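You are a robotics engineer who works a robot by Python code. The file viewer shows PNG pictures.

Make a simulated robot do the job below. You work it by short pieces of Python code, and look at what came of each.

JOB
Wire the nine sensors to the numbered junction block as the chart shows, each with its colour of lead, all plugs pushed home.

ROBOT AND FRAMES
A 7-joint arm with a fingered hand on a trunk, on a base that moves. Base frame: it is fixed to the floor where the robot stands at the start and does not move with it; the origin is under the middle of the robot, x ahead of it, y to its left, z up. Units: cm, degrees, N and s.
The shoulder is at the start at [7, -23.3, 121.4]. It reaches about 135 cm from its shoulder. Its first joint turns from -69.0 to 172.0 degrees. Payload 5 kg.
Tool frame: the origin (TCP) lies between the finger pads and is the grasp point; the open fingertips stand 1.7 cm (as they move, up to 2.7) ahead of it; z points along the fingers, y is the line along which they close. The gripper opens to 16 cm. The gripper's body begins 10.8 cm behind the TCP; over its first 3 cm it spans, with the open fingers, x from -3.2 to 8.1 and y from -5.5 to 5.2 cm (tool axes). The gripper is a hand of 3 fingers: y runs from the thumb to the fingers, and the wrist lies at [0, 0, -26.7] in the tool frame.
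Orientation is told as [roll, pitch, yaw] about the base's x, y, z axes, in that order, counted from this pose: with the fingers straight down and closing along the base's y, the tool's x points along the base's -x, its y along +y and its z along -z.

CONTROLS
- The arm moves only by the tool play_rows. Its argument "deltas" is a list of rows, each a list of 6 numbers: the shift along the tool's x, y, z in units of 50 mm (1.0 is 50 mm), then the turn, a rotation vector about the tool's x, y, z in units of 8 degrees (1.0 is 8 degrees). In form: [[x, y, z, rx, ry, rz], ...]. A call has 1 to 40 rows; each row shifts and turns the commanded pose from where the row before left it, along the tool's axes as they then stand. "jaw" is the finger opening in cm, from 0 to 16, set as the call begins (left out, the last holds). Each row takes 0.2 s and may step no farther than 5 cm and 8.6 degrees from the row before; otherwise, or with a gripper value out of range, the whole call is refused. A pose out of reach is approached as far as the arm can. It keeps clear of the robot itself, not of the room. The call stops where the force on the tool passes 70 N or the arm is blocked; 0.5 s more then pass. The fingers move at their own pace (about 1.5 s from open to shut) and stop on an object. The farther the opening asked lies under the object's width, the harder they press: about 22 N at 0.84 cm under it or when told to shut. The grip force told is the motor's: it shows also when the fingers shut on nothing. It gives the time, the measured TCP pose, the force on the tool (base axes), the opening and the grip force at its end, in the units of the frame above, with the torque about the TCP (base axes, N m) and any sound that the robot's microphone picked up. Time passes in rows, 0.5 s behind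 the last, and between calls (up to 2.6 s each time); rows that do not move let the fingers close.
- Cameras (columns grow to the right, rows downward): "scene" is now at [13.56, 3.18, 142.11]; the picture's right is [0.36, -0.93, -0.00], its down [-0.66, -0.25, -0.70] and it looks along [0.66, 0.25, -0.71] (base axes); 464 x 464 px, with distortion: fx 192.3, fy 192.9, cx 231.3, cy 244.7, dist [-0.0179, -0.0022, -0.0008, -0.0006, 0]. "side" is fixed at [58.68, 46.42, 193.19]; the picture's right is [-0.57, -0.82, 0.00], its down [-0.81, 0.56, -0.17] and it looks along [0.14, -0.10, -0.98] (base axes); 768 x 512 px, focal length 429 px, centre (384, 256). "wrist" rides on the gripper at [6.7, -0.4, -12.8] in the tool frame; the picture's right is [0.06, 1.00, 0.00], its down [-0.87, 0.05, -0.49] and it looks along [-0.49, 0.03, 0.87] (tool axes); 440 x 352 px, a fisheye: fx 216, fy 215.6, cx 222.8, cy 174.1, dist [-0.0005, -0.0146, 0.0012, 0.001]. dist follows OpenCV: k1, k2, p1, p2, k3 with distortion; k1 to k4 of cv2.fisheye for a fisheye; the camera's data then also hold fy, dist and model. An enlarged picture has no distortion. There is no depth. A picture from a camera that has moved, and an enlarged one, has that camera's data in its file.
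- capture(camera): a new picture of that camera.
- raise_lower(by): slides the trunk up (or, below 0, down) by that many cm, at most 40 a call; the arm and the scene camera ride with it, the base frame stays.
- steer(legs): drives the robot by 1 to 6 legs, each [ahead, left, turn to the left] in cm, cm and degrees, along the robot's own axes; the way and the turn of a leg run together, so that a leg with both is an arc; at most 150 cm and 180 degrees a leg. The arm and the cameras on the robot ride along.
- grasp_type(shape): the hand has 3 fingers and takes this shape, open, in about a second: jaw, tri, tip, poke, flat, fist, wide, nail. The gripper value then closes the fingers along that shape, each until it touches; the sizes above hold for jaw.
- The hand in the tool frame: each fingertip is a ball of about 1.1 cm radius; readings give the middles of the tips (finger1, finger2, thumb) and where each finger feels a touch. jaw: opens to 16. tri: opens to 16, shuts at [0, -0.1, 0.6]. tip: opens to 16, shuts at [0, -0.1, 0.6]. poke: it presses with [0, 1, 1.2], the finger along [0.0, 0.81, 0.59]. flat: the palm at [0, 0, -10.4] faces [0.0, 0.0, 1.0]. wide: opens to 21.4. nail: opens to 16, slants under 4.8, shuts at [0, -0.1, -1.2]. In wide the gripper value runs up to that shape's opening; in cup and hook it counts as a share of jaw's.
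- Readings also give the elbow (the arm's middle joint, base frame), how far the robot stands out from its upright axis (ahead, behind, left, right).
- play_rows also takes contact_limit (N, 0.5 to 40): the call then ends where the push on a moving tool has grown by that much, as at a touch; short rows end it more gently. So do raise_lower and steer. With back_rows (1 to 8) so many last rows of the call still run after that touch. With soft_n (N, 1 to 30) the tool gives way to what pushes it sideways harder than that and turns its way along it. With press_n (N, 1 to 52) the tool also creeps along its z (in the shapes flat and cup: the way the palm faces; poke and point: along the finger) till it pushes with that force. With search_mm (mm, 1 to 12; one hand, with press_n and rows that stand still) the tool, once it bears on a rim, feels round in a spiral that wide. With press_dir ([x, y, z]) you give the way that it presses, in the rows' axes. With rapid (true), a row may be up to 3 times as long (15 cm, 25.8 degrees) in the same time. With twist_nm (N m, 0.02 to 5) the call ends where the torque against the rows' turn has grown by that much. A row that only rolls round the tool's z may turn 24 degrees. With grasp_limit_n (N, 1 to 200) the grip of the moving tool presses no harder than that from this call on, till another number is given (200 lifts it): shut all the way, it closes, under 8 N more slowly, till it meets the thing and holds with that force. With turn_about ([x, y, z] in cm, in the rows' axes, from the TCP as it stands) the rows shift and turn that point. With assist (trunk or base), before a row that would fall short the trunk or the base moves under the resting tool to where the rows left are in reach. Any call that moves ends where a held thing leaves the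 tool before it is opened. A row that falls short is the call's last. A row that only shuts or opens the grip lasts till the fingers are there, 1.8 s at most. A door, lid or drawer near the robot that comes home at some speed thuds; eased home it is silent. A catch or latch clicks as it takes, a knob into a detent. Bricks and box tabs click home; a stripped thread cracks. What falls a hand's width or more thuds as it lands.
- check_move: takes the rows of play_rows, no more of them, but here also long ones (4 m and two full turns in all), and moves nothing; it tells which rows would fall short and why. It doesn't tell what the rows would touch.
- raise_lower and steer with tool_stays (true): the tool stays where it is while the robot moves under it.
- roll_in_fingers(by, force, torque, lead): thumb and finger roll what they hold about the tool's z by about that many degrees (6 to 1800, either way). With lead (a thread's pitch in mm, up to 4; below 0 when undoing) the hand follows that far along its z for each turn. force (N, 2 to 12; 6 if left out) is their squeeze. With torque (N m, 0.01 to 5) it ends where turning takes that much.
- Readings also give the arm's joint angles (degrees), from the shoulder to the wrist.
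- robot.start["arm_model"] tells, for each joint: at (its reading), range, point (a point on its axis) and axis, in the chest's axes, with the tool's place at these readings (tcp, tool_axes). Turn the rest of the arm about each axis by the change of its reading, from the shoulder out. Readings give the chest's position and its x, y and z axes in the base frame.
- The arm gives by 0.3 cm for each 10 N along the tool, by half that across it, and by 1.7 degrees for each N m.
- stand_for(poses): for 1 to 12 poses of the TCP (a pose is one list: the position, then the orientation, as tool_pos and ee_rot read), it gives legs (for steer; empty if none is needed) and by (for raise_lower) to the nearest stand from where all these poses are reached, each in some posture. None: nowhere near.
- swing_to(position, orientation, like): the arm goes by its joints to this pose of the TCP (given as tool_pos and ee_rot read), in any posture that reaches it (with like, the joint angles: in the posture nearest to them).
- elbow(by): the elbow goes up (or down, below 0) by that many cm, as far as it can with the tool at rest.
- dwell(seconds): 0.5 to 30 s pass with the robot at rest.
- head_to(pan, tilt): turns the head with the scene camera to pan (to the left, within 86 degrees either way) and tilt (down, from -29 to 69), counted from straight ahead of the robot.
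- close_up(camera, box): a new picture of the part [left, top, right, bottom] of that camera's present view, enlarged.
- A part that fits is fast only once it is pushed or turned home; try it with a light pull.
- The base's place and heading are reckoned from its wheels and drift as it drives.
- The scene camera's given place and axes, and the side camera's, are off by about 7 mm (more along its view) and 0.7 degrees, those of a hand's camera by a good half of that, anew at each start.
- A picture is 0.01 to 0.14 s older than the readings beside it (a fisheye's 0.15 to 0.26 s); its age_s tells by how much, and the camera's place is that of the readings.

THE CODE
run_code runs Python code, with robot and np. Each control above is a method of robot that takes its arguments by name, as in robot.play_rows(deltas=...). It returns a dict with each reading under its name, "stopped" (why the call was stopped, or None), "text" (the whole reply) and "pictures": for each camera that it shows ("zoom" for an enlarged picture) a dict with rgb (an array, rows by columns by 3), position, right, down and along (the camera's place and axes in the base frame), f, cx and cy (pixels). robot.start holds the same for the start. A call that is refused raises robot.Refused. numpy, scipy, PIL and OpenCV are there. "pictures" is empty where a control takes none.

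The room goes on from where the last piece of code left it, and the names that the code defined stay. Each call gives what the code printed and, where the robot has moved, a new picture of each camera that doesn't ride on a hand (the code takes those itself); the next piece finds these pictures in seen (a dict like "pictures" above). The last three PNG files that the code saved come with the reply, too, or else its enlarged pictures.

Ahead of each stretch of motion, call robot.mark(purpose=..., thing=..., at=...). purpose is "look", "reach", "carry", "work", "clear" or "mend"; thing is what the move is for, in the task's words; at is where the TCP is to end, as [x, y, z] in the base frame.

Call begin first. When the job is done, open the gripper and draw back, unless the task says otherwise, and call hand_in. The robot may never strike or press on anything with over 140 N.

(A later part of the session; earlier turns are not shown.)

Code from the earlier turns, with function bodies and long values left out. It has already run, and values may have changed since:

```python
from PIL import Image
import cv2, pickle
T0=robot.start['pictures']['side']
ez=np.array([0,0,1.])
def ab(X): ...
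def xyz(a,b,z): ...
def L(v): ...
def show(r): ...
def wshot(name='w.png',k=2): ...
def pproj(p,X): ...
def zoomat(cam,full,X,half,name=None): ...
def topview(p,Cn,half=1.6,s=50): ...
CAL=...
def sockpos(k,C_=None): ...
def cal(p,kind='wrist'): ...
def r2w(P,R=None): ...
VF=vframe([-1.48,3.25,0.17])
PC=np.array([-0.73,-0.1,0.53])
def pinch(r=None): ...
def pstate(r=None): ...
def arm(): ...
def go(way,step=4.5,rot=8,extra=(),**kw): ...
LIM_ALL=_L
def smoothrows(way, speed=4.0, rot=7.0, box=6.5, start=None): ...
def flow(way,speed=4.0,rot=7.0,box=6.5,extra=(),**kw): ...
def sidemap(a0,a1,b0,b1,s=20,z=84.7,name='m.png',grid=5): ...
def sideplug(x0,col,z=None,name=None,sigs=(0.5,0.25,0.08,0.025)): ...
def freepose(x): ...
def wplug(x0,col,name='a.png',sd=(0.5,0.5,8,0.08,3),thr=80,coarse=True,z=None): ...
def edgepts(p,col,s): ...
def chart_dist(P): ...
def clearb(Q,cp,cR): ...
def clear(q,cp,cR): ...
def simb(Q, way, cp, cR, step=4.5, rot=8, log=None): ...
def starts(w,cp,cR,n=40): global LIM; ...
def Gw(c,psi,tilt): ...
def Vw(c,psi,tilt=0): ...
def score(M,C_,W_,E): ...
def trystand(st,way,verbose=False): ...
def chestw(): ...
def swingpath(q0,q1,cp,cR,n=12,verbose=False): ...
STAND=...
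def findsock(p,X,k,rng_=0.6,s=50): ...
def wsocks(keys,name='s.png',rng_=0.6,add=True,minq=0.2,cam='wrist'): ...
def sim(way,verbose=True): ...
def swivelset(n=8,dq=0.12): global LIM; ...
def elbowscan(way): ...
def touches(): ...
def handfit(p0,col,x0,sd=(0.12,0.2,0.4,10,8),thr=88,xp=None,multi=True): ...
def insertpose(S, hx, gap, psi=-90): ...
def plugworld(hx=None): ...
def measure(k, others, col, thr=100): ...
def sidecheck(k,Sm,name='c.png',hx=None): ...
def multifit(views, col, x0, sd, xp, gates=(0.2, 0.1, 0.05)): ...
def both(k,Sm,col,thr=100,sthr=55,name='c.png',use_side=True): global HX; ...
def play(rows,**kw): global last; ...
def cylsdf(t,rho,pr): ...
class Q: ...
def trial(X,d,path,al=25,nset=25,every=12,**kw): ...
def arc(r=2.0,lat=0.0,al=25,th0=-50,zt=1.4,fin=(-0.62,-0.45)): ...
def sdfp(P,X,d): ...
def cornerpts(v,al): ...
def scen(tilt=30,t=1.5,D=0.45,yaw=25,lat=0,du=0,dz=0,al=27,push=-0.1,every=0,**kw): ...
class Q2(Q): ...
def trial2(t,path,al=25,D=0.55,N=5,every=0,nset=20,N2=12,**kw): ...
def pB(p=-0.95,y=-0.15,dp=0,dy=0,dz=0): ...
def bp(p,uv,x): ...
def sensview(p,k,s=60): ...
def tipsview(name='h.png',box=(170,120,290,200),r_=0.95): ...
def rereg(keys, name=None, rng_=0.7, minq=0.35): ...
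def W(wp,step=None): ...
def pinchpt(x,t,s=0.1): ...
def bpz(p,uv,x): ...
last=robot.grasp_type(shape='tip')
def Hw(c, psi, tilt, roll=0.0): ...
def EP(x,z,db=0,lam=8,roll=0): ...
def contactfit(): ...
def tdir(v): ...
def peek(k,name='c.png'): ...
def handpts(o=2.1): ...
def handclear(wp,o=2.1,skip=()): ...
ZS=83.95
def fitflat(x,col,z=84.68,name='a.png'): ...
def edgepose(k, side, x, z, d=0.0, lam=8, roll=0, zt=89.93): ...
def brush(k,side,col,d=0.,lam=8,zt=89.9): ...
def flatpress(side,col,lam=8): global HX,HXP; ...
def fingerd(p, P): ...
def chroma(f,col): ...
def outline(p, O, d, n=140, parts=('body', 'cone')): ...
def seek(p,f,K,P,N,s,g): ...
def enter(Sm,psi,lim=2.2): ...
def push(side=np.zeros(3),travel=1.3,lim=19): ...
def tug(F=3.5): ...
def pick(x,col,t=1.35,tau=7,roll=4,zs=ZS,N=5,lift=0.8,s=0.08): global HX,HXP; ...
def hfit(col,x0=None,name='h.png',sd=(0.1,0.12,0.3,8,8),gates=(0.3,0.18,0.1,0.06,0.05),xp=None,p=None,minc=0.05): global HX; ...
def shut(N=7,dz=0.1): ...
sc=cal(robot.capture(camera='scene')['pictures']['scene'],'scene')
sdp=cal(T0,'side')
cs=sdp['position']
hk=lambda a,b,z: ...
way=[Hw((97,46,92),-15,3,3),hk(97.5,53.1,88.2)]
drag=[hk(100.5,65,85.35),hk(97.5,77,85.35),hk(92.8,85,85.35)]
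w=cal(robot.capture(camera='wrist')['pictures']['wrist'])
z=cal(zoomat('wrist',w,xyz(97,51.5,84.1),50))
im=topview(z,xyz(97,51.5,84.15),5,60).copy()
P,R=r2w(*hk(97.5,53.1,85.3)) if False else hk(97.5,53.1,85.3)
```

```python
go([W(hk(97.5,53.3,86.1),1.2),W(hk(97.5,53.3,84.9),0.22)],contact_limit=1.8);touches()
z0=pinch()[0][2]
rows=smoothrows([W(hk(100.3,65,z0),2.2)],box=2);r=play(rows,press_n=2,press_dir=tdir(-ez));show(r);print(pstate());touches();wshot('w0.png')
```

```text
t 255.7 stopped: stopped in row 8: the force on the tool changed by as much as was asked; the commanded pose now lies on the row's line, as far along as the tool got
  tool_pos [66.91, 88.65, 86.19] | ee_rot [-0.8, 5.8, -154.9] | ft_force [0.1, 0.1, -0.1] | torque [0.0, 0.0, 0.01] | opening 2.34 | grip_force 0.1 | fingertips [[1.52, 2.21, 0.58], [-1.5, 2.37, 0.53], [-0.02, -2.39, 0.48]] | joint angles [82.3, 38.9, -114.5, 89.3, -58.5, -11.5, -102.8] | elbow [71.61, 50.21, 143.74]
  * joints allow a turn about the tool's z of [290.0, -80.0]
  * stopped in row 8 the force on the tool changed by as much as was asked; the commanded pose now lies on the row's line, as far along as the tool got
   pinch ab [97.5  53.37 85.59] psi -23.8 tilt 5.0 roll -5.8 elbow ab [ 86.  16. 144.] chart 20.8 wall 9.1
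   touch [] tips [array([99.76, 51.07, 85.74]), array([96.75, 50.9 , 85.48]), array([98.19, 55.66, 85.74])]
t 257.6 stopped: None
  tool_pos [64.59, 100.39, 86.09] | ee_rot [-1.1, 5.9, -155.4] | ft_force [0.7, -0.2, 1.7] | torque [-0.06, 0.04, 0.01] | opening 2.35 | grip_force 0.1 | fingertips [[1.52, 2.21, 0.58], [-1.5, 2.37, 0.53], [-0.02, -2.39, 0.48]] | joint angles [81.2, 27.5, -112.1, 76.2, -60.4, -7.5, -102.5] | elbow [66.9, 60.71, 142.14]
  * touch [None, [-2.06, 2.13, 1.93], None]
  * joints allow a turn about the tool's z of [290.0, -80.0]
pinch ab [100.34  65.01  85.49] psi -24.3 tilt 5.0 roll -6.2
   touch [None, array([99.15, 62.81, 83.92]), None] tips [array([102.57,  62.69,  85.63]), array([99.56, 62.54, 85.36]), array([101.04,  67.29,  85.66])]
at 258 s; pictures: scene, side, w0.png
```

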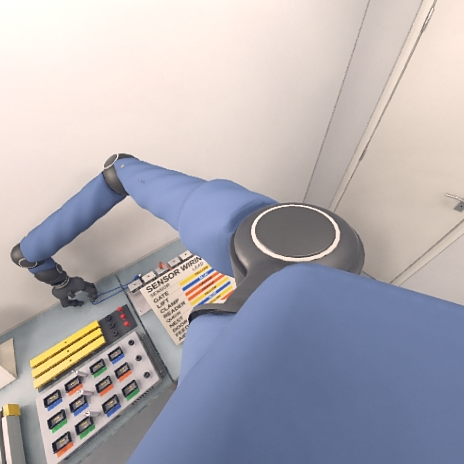

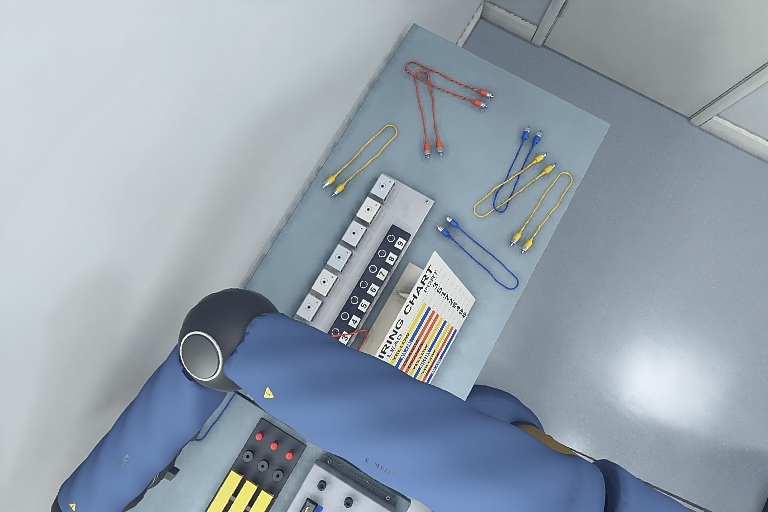

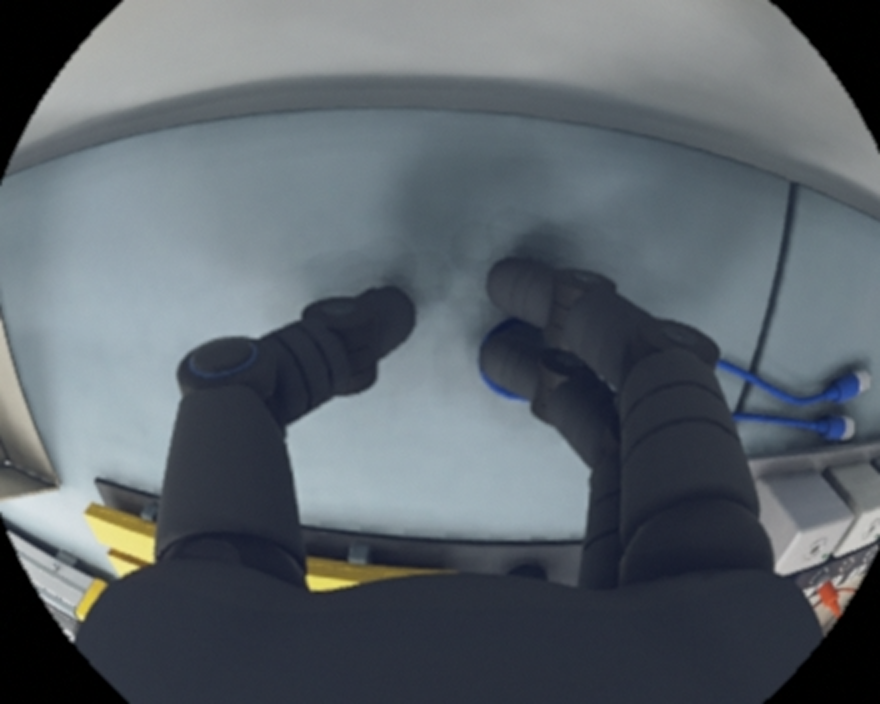

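```python
import inspect, time
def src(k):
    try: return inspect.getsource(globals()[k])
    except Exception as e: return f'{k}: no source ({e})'
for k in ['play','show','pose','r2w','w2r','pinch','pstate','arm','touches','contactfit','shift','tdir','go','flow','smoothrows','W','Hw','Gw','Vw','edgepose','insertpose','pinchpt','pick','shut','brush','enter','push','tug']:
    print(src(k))
```

```text
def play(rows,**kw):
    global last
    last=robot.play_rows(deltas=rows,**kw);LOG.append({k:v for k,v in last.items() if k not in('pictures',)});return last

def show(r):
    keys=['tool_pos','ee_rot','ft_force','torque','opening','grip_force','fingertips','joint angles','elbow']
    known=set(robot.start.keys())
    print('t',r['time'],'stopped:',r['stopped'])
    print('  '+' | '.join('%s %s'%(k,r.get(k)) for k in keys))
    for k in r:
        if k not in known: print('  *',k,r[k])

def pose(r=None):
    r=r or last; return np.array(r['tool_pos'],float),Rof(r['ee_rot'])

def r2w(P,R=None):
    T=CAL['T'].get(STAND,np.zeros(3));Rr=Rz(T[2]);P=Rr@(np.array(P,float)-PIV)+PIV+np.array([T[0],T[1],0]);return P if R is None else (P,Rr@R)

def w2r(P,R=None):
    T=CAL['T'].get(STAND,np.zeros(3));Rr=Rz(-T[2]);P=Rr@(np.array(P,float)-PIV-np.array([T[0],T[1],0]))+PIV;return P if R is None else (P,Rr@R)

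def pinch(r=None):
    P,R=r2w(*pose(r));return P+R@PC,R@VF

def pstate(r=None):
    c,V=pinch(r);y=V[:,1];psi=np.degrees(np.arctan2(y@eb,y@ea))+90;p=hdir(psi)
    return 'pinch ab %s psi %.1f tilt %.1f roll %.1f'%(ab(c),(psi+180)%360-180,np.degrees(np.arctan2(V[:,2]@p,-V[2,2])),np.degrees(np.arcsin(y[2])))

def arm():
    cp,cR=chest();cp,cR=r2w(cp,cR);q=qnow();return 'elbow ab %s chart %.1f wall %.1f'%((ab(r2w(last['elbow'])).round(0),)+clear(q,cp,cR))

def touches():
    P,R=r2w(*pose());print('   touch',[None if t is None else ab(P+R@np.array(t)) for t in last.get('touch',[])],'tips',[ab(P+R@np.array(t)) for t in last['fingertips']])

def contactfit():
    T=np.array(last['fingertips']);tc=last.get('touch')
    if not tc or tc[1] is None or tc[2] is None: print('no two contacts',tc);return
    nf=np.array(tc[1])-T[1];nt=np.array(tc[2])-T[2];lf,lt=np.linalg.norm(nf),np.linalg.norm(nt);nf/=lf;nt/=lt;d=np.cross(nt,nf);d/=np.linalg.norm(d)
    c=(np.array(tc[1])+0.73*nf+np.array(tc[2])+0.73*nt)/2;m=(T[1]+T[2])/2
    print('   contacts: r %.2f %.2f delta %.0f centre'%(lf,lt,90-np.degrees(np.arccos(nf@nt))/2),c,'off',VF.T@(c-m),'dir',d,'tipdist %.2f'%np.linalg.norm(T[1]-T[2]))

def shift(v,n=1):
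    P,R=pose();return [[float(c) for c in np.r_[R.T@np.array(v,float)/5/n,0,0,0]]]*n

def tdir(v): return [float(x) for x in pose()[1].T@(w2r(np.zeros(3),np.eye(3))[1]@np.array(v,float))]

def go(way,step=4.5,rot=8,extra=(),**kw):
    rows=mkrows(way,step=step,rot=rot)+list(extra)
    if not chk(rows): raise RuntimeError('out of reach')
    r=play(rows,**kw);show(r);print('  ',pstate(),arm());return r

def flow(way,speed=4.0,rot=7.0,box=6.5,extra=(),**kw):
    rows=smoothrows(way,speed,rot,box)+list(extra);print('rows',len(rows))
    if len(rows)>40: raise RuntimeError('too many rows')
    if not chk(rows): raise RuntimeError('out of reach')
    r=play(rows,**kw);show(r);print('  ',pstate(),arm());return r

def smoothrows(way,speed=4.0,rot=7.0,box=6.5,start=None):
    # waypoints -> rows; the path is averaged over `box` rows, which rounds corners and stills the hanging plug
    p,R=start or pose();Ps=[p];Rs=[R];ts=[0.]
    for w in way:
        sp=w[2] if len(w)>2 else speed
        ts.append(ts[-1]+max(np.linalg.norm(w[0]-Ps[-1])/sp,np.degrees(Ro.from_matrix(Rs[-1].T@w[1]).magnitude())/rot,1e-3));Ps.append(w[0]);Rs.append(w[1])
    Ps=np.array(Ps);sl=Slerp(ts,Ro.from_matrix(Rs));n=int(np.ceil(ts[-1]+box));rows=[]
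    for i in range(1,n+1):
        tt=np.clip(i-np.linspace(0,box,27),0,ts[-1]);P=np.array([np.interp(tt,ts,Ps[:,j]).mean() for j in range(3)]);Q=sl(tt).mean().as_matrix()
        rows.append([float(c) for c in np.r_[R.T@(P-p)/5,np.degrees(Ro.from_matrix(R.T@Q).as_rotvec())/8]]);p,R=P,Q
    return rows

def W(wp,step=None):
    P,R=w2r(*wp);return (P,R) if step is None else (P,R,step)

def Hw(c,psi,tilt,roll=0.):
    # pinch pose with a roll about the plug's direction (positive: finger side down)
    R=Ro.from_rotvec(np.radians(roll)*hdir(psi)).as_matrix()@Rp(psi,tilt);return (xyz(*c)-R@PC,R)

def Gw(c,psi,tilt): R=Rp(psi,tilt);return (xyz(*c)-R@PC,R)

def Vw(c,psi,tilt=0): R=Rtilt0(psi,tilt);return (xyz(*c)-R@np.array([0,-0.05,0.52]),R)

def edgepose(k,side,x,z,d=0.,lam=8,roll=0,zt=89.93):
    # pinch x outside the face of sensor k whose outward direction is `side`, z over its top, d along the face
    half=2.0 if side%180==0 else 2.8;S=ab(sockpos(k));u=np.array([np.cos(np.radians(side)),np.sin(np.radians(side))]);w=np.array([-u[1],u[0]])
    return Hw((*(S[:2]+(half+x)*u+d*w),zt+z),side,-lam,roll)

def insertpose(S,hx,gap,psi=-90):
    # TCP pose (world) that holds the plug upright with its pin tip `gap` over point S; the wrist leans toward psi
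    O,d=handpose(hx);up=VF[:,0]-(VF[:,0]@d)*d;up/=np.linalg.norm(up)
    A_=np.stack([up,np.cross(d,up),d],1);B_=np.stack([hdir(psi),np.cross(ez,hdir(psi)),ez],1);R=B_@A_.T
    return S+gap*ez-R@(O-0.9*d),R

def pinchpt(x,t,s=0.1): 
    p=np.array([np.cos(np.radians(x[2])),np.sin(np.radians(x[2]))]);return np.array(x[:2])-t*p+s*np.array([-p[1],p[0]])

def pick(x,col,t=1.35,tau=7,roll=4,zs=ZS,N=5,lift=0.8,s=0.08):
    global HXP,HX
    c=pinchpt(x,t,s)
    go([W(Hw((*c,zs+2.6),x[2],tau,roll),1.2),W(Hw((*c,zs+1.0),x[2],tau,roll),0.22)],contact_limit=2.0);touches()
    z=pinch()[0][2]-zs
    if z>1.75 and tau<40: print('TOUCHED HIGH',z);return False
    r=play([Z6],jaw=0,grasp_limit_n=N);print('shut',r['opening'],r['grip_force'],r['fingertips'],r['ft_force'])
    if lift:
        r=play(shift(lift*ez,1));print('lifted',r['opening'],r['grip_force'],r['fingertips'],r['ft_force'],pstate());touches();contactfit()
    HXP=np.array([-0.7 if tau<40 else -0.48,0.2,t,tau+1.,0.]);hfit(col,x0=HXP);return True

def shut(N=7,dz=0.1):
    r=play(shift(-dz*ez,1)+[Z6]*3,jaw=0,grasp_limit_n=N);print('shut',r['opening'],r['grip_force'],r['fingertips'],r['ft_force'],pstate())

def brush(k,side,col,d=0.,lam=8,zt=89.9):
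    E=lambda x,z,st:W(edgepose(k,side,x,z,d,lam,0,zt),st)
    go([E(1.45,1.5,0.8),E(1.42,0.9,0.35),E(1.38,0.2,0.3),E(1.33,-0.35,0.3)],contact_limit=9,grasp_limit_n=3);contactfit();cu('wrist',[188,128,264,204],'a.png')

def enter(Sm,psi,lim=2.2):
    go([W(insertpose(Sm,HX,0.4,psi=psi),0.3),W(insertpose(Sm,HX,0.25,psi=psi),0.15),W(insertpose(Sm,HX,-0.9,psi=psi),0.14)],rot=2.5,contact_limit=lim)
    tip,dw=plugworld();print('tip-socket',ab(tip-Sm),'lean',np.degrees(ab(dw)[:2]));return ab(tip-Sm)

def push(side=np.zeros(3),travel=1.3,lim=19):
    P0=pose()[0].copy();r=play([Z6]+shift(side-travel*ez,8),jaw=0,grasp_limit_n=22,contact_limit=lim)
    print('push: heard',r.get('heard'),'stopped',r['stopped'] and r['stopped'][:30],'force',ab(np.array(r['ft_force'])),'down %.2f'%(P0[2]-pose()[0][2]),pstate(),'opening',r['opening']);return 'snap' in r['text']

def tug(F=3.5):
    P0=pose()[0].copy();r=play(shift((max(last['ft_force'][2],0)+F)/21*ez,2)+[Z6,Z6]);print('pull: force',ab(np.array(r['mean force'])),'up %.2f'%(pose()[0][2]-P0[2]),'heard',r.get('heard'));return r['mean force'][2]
at 258 s; pictures: none, as the robot has not moved
```

```python
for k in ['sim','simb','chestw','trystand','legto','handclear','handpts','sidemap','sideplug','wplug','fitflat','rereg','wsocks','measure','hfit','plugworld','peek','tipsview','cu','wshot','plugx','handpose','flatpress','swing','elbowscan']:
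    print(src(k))
print(PC,VF,ZS,STAND,CAL['T'])
im=sidemap(70,112,-20,92,s=10,name='m.png')
```

```text
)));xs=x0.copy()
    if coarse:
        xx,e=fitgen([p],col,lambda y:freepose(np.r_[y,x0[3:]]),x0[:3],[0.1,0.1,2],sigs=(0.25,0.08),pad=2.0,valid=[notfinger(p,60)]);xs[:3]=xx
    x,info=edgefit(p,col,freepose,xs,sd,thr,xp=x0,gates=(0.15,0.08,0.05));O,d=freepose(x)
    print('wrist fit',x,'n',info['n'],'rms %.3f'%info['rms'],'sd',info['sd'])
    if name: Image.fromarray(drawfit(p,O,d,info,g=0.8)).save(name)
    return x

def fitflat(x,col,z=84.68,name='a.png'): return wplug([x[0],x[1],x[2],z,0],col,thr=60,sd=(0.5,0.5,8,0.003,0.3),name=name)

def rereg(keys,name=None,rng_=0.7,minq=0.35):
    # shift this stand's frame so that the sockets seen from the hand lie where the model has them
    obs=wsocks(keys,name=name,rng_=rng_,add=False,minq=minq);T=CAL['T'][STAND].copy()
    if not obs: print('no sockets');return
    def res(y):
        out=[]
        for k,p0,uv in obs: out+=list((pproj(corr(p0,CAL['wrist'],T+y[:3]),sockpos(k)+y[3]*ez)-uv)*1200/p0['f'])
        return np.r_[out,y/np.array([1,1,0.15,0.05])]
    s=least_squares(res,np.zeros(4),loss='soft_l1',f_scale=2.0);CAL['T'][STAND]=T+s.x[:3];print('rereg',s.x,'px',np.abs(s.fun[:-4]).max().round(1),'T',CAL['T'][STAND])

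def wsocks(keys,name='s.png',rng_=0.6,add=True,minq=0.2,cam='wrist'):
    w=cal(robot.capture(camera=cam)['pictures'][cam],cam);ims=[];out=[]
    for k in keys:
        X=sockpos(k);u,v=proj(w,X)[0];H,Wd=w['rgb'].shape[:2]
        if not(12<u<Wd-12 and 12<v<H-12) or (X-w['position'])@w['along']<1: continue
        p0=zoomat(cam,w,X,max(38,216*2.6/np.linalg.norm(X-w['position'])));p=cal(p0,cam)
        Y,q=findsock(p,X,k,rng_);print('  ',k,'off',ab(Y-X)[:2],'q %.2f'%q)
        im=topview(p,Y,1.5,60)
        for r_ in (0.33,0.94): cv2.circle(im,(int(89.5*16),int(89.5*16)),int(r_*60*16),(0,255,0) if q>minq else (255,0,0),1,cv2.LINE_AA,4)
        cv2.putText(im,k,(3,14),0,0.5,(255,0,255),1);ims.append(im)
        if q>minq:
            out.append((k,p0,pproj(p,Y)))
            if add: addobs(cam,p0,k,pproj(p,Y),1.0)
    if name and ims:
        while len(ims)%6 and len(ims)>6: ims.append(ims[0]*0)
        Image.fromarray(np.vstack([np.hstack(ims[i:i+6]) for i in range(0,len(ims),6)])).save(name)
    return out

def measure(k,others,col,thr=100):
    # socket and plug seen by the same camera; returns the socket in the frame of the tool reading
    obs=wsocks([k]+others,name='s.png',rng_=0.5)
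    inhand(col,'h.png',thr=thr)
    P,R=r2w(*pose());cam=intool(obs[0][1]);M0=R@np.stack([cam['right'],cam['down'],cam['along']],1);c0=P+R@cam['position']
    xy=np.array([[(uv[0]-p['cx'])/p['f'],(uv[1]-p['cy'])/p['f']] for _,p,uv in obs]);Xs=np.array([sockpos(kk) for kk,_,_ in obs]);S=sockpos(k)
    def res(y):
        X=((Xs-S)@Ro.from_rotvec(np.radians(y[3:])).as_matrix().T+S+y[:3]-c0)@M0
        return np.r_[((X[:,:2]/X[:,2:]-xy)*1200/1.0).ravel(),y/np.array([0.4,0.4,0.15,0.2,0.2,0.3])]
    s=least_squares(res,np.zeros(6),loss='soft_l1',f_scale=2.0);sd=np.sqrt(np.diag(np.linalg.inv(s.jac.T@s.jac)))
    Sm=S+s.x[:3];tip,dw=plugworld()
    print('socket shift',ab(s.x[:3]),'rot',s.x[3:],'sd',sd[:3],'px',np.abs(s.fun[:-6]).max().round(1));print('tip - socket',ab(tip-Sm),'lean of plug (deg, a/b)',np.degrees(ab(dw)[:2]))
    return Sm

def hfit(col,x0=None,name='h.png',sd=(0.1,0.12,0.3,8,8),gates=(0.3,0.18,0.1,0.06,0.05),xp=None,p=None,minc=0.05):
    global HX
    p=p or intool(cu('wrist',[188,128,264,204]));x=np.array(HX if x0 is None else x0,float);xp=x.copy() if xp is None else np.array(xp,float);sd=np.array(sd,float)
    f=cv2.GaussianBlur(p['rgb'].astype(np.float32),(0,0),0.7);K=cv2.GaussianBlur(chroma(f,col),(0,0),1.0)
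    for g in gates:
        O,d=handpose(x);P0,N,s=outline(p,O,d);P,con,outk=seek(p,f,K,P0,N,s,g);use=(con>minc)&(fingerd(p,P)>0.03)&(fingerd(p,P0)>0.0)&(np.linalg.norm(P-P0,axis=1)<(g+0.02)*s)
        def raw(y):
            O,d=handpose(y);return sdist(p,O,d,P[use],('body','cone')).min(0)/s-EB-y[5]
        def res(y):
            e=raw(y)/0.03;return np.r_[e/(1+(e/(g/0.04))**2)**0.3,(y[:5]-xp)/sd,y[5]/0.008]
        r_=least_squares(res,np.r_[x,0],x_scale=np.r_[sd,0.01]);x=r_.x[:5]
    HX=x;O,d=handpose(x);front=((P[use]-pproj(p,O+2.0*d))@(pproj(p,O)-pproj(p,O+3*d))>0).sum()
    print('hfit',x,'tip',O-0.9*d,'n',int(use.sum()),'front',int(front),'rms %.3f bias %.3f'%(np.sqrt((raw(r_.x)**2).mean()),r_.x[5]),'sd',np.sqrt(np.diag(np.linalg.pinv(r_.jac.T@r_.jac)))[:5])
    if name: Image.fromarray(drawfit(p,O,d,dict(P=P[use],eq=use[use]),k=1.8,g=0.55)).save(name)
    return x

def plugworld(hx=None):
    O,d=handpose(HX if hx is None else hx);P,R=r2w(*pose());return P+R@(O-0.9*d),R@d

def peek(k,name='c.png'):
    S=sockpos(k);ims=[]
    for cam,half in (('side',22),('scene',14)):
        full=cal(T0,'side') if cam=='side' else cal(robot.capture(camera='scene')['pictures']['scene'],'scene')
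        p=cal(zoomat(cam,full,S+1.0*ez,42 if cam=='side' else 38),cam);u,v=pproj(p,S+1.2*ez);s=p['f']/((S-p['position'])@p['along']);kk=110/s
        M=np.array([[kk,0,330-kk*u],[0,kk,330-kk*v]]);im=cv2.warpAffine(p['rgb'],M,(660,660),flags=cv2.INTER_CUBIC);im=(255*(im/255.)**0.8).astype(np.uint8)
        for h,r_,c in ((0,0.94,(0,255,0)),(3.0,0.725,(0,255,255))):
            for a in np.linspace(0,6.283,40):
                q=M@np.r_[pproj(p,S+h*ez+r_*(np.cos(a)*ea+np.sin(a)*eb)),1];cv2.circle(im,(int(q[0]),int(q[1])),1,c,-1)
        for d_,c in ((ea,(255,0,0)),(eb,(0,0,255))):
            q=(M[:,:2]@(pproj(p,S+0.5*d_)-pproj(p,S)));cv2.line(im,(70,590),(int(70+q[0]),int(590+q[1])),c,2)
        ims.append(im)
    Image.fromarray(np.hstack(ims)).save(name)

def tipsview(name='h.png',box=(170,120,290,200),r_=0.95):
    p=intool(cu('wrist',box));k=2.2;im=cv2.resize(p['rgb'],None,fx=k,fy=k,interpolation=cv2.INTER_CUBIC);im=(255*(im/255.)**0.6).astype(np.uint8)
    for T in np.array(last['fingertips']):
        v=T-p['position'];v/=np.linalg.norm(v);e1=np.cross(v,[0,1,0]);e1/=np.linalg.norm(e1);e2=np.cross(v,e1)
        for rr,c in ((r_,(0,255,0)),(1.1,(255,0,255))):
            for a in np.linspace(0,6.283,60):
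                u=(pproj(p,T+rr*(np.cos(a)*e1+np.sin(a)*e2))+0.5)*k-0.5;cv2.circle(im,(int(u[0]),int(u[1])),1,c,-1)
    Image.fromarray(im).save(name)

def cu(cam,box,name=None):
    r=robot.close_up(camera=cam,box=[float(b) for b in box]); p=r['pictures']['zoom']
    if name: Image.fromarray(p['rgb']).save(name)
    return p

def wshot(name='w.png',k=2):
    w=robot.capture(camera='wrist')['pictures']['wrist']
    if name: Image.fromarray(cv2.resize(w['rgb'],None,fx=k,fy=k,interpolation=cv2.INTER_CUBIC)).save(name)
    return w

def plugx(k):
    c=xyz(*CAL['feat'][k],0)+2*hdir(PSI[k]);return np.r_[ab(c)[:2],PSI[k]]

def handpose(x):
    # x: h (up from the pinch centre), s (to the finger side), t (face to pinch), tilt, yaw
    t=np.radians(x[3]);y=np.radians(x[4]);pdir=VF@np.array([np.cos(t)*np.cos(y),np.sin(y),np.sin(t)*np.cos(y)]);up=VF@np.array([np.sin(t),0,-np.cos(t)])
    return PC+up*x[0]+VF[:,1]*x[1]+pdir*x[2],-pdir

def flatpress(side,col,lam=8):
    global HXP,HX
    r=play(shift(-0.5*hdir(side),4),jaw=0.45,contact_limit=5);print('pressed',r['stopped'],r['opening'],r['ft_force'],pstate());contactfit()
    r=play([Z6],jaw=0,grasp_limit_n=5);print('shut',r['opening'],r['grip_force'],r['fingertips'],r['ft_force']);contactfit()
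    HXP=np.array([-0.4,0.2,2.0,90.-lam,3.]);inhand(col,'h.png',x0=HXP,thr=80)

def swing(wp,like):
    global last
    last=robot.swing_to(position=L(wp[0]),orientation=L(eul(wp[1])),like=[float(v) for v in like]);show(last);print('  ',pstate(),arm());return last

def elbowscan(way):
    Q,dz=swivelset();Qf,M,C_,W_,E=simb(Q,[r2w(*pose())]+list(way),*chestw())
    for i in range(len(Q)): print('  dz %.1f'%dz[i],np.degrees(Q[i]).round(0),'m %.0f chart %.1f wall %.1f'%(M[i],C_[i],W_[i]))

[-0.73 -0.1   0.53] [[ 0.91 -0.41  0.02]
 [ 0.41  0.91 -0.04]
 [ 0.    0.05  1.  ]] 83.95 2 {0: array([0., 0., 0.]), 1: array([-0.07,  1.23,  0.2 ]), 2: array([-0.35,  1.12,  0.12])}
at 258 s; pictures: m.png
```

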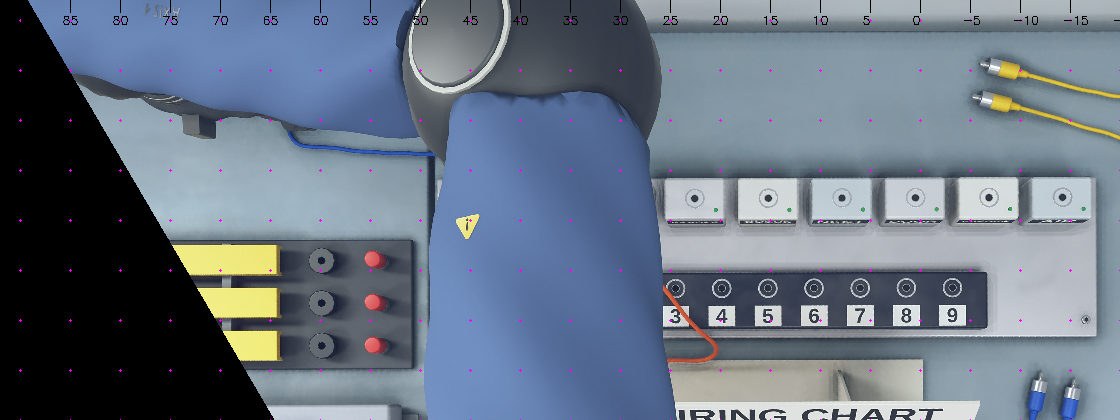

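```python
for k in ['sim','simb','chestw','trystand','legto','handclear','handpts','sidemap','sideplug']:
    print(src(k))
sc=robot.capture(camera='scene')['pictures']['scene'];Image.fromarray(cv2.resize(sc['rgb'],None,fx=2,fy=2,interpolation=cv2.INTER_CUBIC)).save('sc.png')
sd_=robot.capture(camera='side')['pictures']['side'];Image.fromarray(cv2.resize(sd_['rgb'],None,fx=1.6,fy=1.6,interpolation=cv2.INTER_CUBIC)).save('sd.png')
wshot()
print(pstate(),arm());touches()
```

```text
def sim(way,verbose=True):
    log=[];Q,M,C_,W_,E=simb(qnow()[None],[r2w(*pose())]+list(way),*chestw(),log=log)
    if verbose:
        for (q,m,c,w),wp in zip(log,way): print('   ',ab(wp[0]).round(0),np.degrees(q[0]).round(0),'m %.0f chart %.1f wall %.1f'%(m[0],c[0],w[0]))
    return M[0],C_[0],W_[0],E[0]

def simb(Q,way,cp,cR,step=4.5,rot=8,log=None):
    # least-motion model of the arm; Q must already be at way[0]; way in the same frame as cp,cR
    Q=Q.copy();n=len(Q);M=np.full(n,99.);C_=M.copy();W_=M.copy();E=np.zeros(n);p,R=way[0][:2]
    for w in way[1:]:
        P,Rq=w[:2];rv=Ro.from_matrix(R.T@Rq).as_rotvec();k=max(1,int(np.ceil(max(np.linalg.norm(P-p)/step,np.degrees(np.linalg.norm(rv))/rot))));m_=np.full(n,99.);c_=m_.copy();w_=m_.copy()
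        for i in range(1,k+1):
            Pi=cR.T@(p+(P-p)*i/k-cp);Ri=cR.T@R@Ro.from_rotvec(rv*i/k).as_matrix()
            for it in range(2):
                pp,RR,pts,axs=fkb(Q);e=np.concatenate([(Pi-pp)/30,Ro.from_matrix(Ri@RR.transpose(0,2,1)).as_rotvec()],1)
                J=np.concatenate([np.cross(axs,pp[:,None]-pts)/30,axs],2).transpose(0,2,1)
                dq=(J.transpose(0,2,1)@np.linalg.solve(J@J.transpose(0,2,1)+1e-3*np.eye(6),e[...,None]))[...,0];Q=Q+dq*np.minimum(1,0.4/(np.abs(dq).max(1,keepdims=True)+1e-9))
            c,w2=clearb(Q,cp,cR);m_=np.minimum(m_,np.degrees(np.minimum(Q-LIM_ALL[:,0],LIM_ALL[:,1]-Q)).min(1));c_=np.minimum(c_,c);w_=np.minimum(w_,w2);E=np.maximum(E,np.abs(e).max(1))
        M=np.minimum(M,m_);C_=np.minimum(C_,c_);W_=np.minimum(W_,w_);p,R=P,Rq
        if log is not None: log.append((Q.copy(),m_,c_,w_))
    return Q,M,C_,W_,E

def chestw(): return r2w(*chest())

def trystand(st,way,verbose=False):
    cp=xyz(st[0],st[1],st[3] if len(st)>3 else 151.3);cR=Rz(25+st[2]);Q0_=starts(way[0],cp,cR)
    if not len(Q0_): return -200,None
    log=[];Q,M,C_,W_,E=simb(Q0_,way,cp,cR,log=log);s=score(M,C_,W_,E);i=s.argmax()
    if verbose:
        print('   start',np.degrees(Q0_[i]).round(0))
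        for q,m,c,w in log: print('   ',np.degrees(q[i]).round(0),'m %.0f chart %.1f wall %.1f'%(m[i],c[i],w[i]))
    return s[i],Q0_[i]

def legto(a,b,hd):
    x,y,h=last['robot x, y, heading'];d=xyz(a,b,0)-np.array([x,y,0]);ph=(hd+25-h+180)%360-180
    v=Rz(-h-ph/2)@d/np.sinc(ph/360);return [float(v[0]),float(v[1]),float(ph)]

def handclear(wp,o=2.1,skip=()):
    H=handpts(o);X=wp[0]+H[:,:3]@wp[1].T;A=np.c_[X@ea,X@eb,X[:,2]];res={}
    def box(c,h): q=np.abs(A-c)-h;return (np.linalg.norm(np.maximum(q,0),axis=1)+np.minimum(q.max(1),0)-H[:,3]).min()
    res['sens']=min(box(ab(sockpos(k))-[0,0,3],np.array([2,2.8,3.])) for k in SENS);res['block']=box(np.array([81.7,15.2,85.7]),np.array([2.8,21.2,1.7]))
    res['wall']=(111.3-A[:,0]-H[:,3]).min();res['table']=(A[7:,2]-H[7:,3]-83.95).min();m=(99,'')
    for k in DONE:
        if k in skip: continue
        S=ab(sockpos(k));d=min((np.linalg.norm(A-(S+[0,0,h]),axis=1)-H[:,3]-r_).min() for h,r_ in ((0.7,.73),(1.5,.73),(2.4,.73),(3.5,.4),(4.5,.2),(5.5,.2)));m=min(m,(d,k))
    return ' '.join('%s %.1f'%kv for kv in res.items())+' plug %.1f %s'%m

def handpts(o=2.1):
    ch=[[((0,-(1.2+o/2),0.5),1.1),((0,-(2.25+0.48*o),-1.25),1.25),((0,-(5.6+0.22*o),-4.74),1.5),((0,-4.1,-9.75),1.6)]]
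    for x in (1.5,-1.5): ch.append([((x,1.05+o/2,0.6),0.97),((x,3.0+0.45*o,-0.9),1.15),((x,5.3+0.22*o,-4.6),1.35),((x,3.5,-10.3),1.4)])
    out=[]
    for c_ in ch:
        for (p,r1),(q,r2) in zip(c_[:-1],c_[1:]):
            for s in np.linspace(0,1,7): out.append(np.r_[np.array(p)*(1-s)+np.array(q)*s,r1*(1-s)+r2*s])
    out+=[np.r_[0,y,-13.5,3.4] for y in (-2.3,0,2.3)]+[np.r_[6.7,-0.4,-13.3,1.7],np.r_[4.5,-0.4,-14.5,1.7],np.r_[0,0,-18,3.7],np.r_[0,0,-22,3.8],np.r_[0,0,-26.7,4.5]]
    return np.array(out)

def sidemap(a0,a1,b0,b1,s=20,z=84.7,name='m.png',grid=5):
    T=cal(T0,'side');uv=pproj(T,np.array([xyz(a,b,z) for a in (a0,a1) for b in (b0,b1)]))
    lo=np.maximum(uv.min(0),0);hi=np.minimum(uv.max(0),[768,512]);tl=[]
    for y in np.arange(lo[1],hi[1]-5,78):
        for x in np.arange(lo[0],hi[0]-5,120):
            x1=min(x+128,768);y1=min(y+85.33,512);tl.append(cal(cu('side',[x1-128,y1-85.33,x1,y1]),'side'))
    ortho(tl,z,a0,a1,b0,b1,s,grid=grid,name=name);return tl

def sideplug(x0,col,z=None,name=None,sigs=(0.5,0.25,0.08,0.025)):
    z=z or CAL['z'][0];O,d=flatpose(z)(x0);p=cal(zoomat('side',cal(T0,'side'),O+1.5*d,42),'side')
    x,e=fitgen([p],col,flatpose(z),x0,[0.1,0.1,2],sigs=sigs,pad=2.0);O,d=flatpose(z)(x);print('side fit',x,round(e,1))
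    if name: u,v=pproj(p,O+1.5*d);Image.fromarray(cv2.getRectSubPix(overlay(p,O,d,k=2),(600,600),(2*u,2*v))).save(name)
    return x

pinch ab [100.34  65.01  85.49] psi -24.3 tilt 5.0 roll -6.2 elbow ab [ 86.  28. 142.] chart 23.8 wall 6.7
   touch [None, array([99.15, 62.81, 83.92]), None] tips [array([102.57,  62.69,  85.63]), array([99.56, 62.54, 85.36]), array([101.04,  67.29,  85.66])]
at 258 s; pictures: sc.png, sd.png, w.png
```

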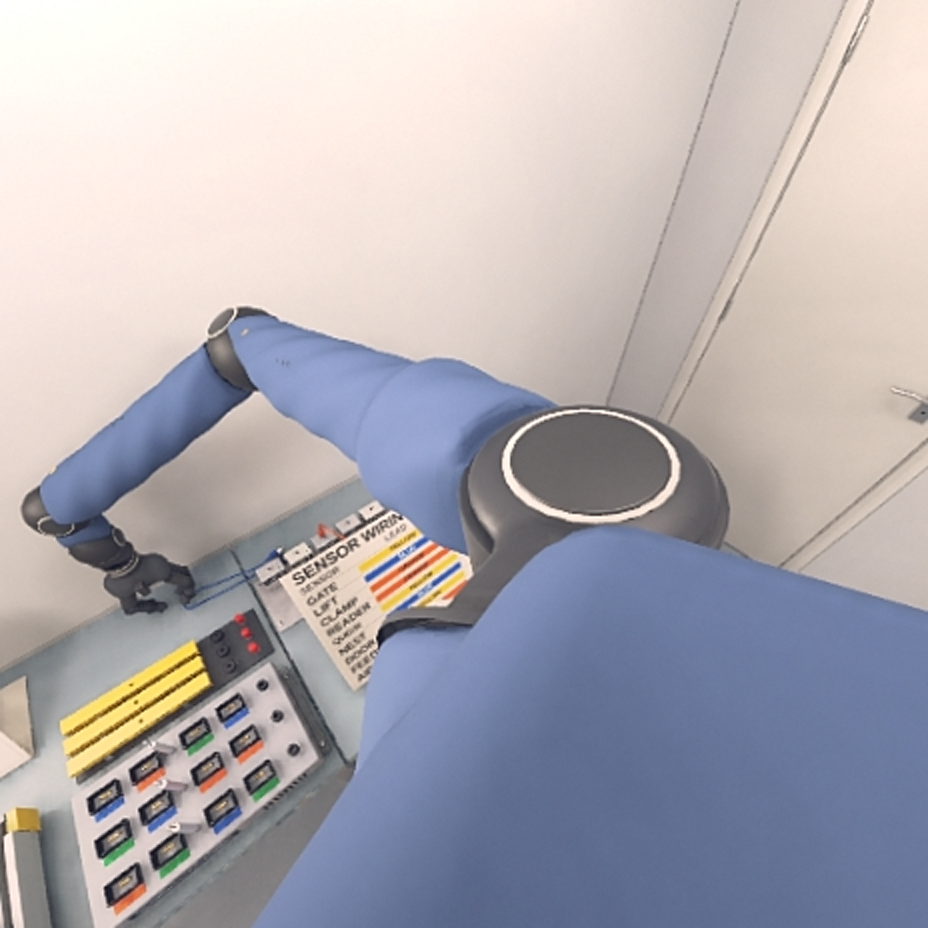

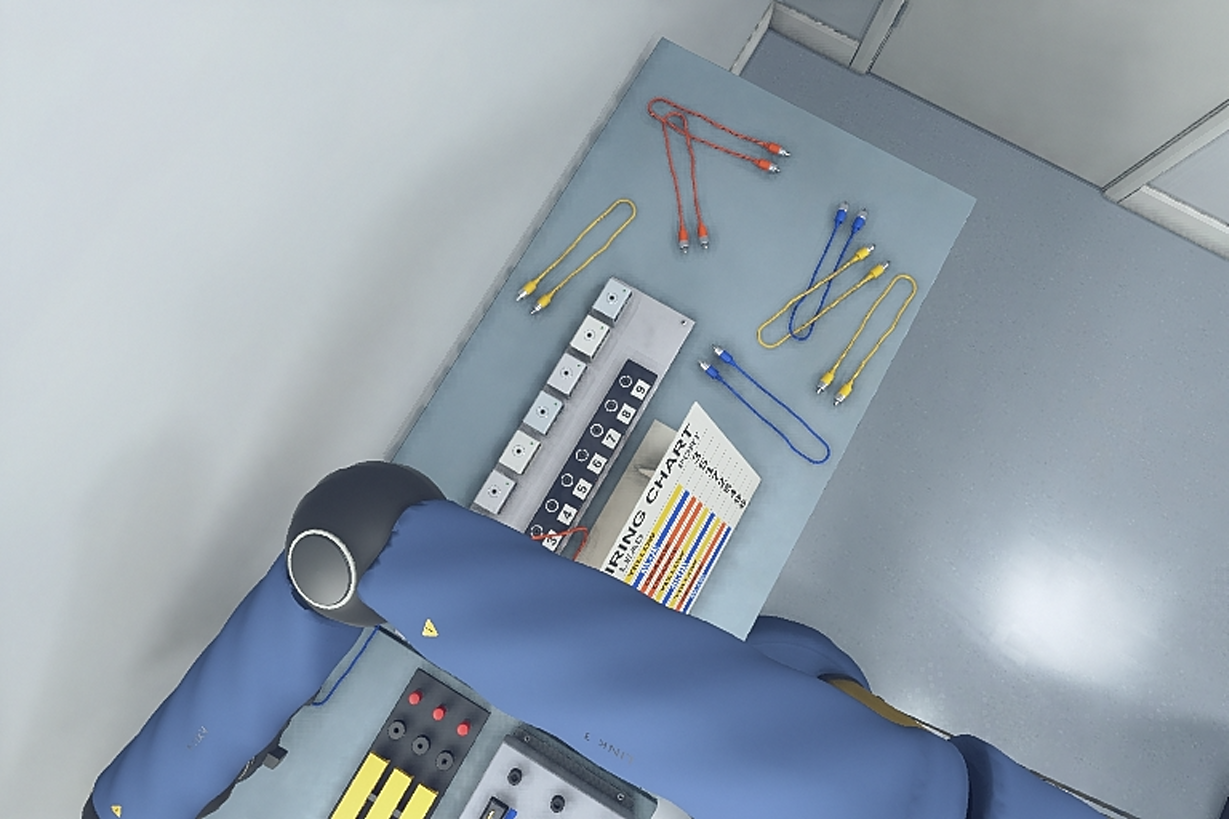

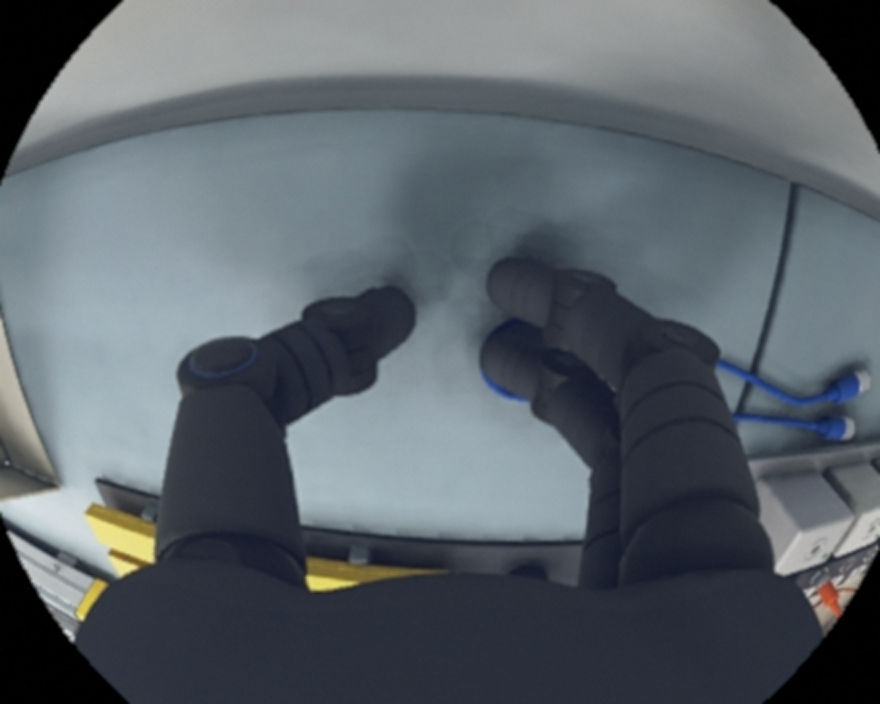

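```python
z=85.49
print(sim([hk(97.5,77,z),hk(92.8,85,z)]))
robot.mark(purpose='mend',thing='blue lead for LIFT',at=L(W(hk(92.8,85,z))[0]))
r=play(smoothrows([W(hk(97.5,77,z),2.2),W(hk(92.8,85,z),2.2)],box=2),press_n=2,press_dir=tdir(-ez));show(r);print(pstate(),arm());touches()
wshot()
```

```text
[98. 77. 86.] [  80.   15. -111.   66.  -63.   -5. -100.] m 21 chart 23.9 wall 7.5
    [93. 85. 86.] [  79.    8. -110.   61.  -64.   -5.  -97.] m 20 chart 22.8 wall 10.9
(19.634669363951993, 22.81969528249493, 7.459797649788229, 0.004745827007120814)
t 260.6 stopped: None
  tool_pos [49.53, 115.29, 86.19] | ee_rot [-0.9, 5.6, -154.8] | ft_force [0.8, -1.2, 3.1] | torque [-0.09, 0.03, 0.0] | opening 2.35 | grip_force 0.1 | fingertips [[1.52, 2.21, 0.58], [-1.58, 2.46, 0.72], [-0.02, -2.39, 0.48]] | joint angles [79.2, 8.4, -109.5, 62.0, -64.8, -5.7, -97.3] | elbow [55.13, 74.97, 139.26]
  * touch [None, [-2.06, 2.22, 1.84], None]
  * joints allow a turn about the tool's z of [290.0, -90.0]
pinch ab [92.94 84.85 85.59] psi -23.8 tilt 4.8 roll -5.8 elbow ab [ 82.  46. 139.] chart 23.0 wall 14.0
   touch [None, array([91.76, 82.54, 84.12]), None] tips [array([95.2 , 82.55, 85.73]), array([92.13, 82.29, 85.28]), array([93.62, 87.14, 85.75])]
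at 261 s; pictures: scene, side, w.png
```

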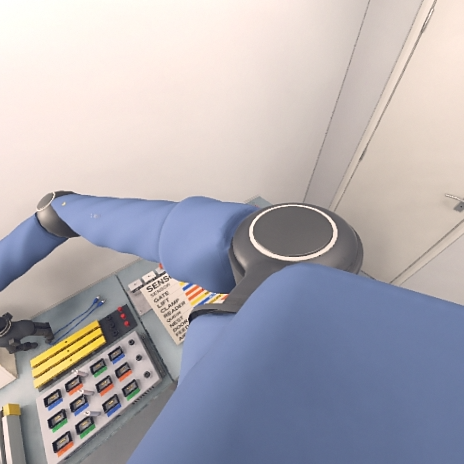

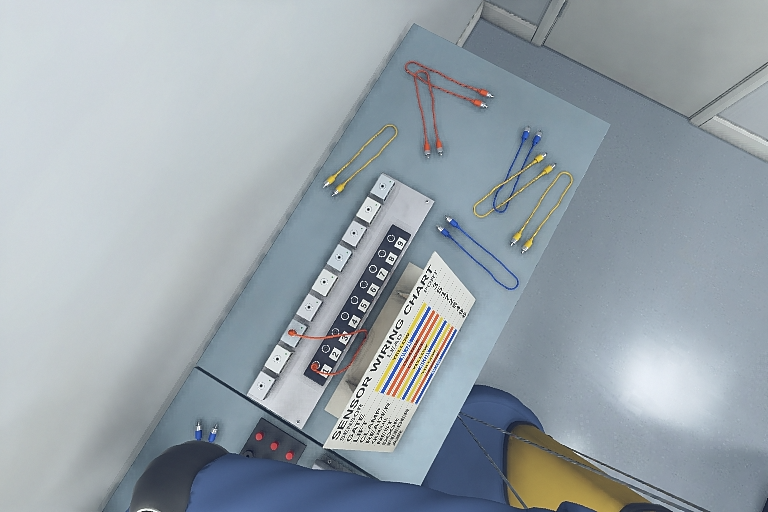

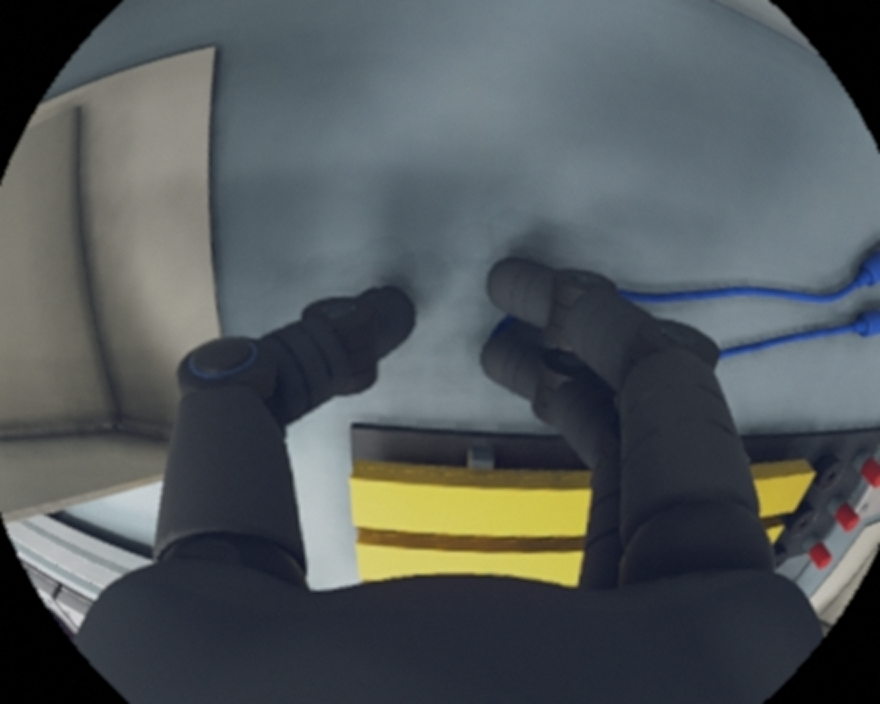

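```python
tl=sidemap(85,112,40,75,s=28,name='m.png')
```

```text
at 261 s; pictures: m.png
```

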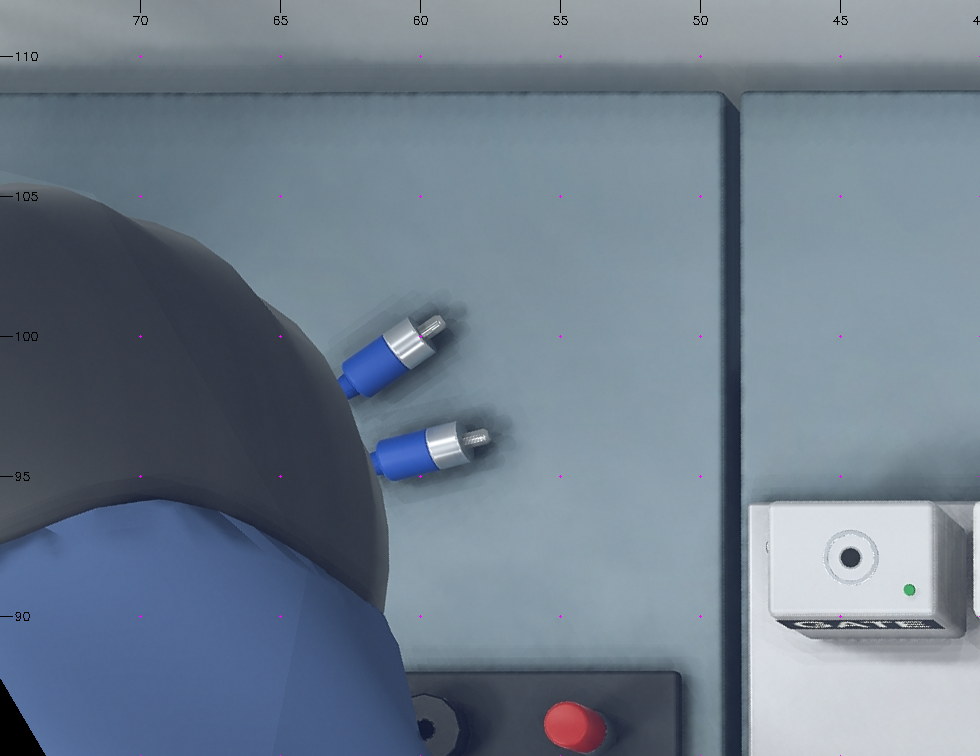

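```python
x1=sideplug(np.array([100.1,59.9,-55.]),'b');x2=sideplug(np.array([96.25,58.4,-78.]),'b')
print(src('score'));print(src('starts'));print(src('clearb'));print(np.degrees(LIM_ALL))
hx62=np.array([-0.45,0.15,2.2,63,0.])
def wayA(x,k,ps):
    c=pinchpt(x,2.2,0.1);S=sockpos(k)
    return [Hw((*c,91),x[2],55,3),Hw((*c,85.1),x[2],62,3),Hw((*c,90),x[2],55,3),insertpose(S+4*ez,hx62,1.2,ps),insertpose(S,hx62,0,ps)]
t0=time.time()
for st in [(14,42,27),(14,60,27),(14,75,27),(14,90,27),(14,75,0),(14,90,0),(14,75,50),(14,90,50),(14,105,20)]:
    print(st,[ (ps,round(float(trystand(st,wayA(x1,'LIFT',ps))[0]),1)) for ps in (-90,-45,0)],round(time.time()-t0))
```

```text
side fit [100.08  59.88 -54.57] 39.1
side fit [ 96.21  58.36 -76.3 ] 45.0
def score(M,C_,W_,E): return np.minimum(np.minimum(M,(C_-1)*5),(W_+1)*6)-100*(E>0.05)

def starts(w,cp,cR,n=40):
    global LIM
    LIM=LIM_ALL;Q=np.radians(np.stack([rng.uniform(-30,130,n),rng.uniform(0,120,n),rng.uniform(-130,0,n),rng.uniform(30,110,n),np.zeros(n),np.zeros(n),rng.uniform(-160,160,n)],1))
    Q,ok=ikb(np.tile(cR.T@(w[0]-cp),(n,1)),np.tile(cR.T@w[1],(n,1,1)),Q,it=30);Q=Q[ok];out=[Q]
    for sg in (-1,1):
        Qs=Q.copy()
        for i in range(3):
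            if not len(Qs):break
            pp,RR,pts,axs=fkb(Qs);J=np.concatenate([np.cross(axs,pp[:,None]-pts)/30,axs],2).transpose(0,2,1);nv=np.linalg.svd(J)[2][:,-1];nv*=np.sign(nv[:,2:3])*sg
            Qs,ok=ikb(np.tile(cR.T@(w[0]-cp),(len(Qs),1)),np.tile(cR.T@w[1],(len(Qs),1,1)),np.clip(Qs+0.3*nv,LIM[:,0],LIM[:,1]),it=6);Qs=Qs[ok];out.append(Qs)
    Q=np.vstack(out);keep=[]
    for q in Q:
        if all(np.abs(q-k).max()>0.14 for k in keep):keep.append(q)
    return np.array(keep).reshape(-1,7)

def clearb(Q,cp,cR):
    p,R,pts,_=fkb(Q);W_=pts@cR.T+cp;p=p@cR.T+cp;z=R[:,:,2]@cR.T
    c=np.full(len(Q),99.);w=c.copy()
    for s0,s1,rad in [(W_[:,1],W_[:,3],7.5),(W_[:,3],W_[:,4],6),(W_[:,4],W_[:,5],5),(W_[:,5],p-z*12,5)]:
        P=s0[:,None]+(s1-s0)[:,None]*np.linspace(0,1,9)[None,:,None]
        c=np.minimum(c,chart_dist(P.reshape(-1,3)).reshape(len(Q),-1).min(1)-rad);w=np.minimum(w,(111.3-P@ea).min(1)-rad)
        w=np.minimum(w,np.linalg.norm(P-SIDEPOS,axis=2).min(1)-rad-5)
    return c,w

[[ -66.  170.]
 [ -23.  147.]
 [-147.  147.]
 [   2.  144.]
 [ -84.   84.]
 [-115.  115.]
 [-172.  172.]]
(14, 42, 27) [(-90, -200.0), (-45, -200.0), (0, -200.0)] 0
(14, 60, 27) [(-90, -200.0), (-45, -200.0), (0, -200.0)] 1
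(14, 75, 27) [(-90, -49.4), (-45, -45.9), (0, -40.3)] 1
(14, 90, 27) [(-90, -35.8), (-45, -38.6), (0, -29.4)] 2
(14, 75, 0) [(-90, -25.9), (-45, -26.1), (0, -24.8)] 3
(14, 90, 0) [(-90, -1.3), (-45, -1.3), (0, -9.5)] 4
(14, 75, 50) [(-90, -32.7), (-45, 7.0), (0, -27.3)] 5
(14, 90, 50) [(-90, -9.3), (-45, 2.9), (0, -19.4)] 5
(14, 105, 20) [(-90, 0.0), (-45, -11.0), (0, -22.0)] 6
at 261 s; pictures: 705_zoom.png, 706_zoom.png
```

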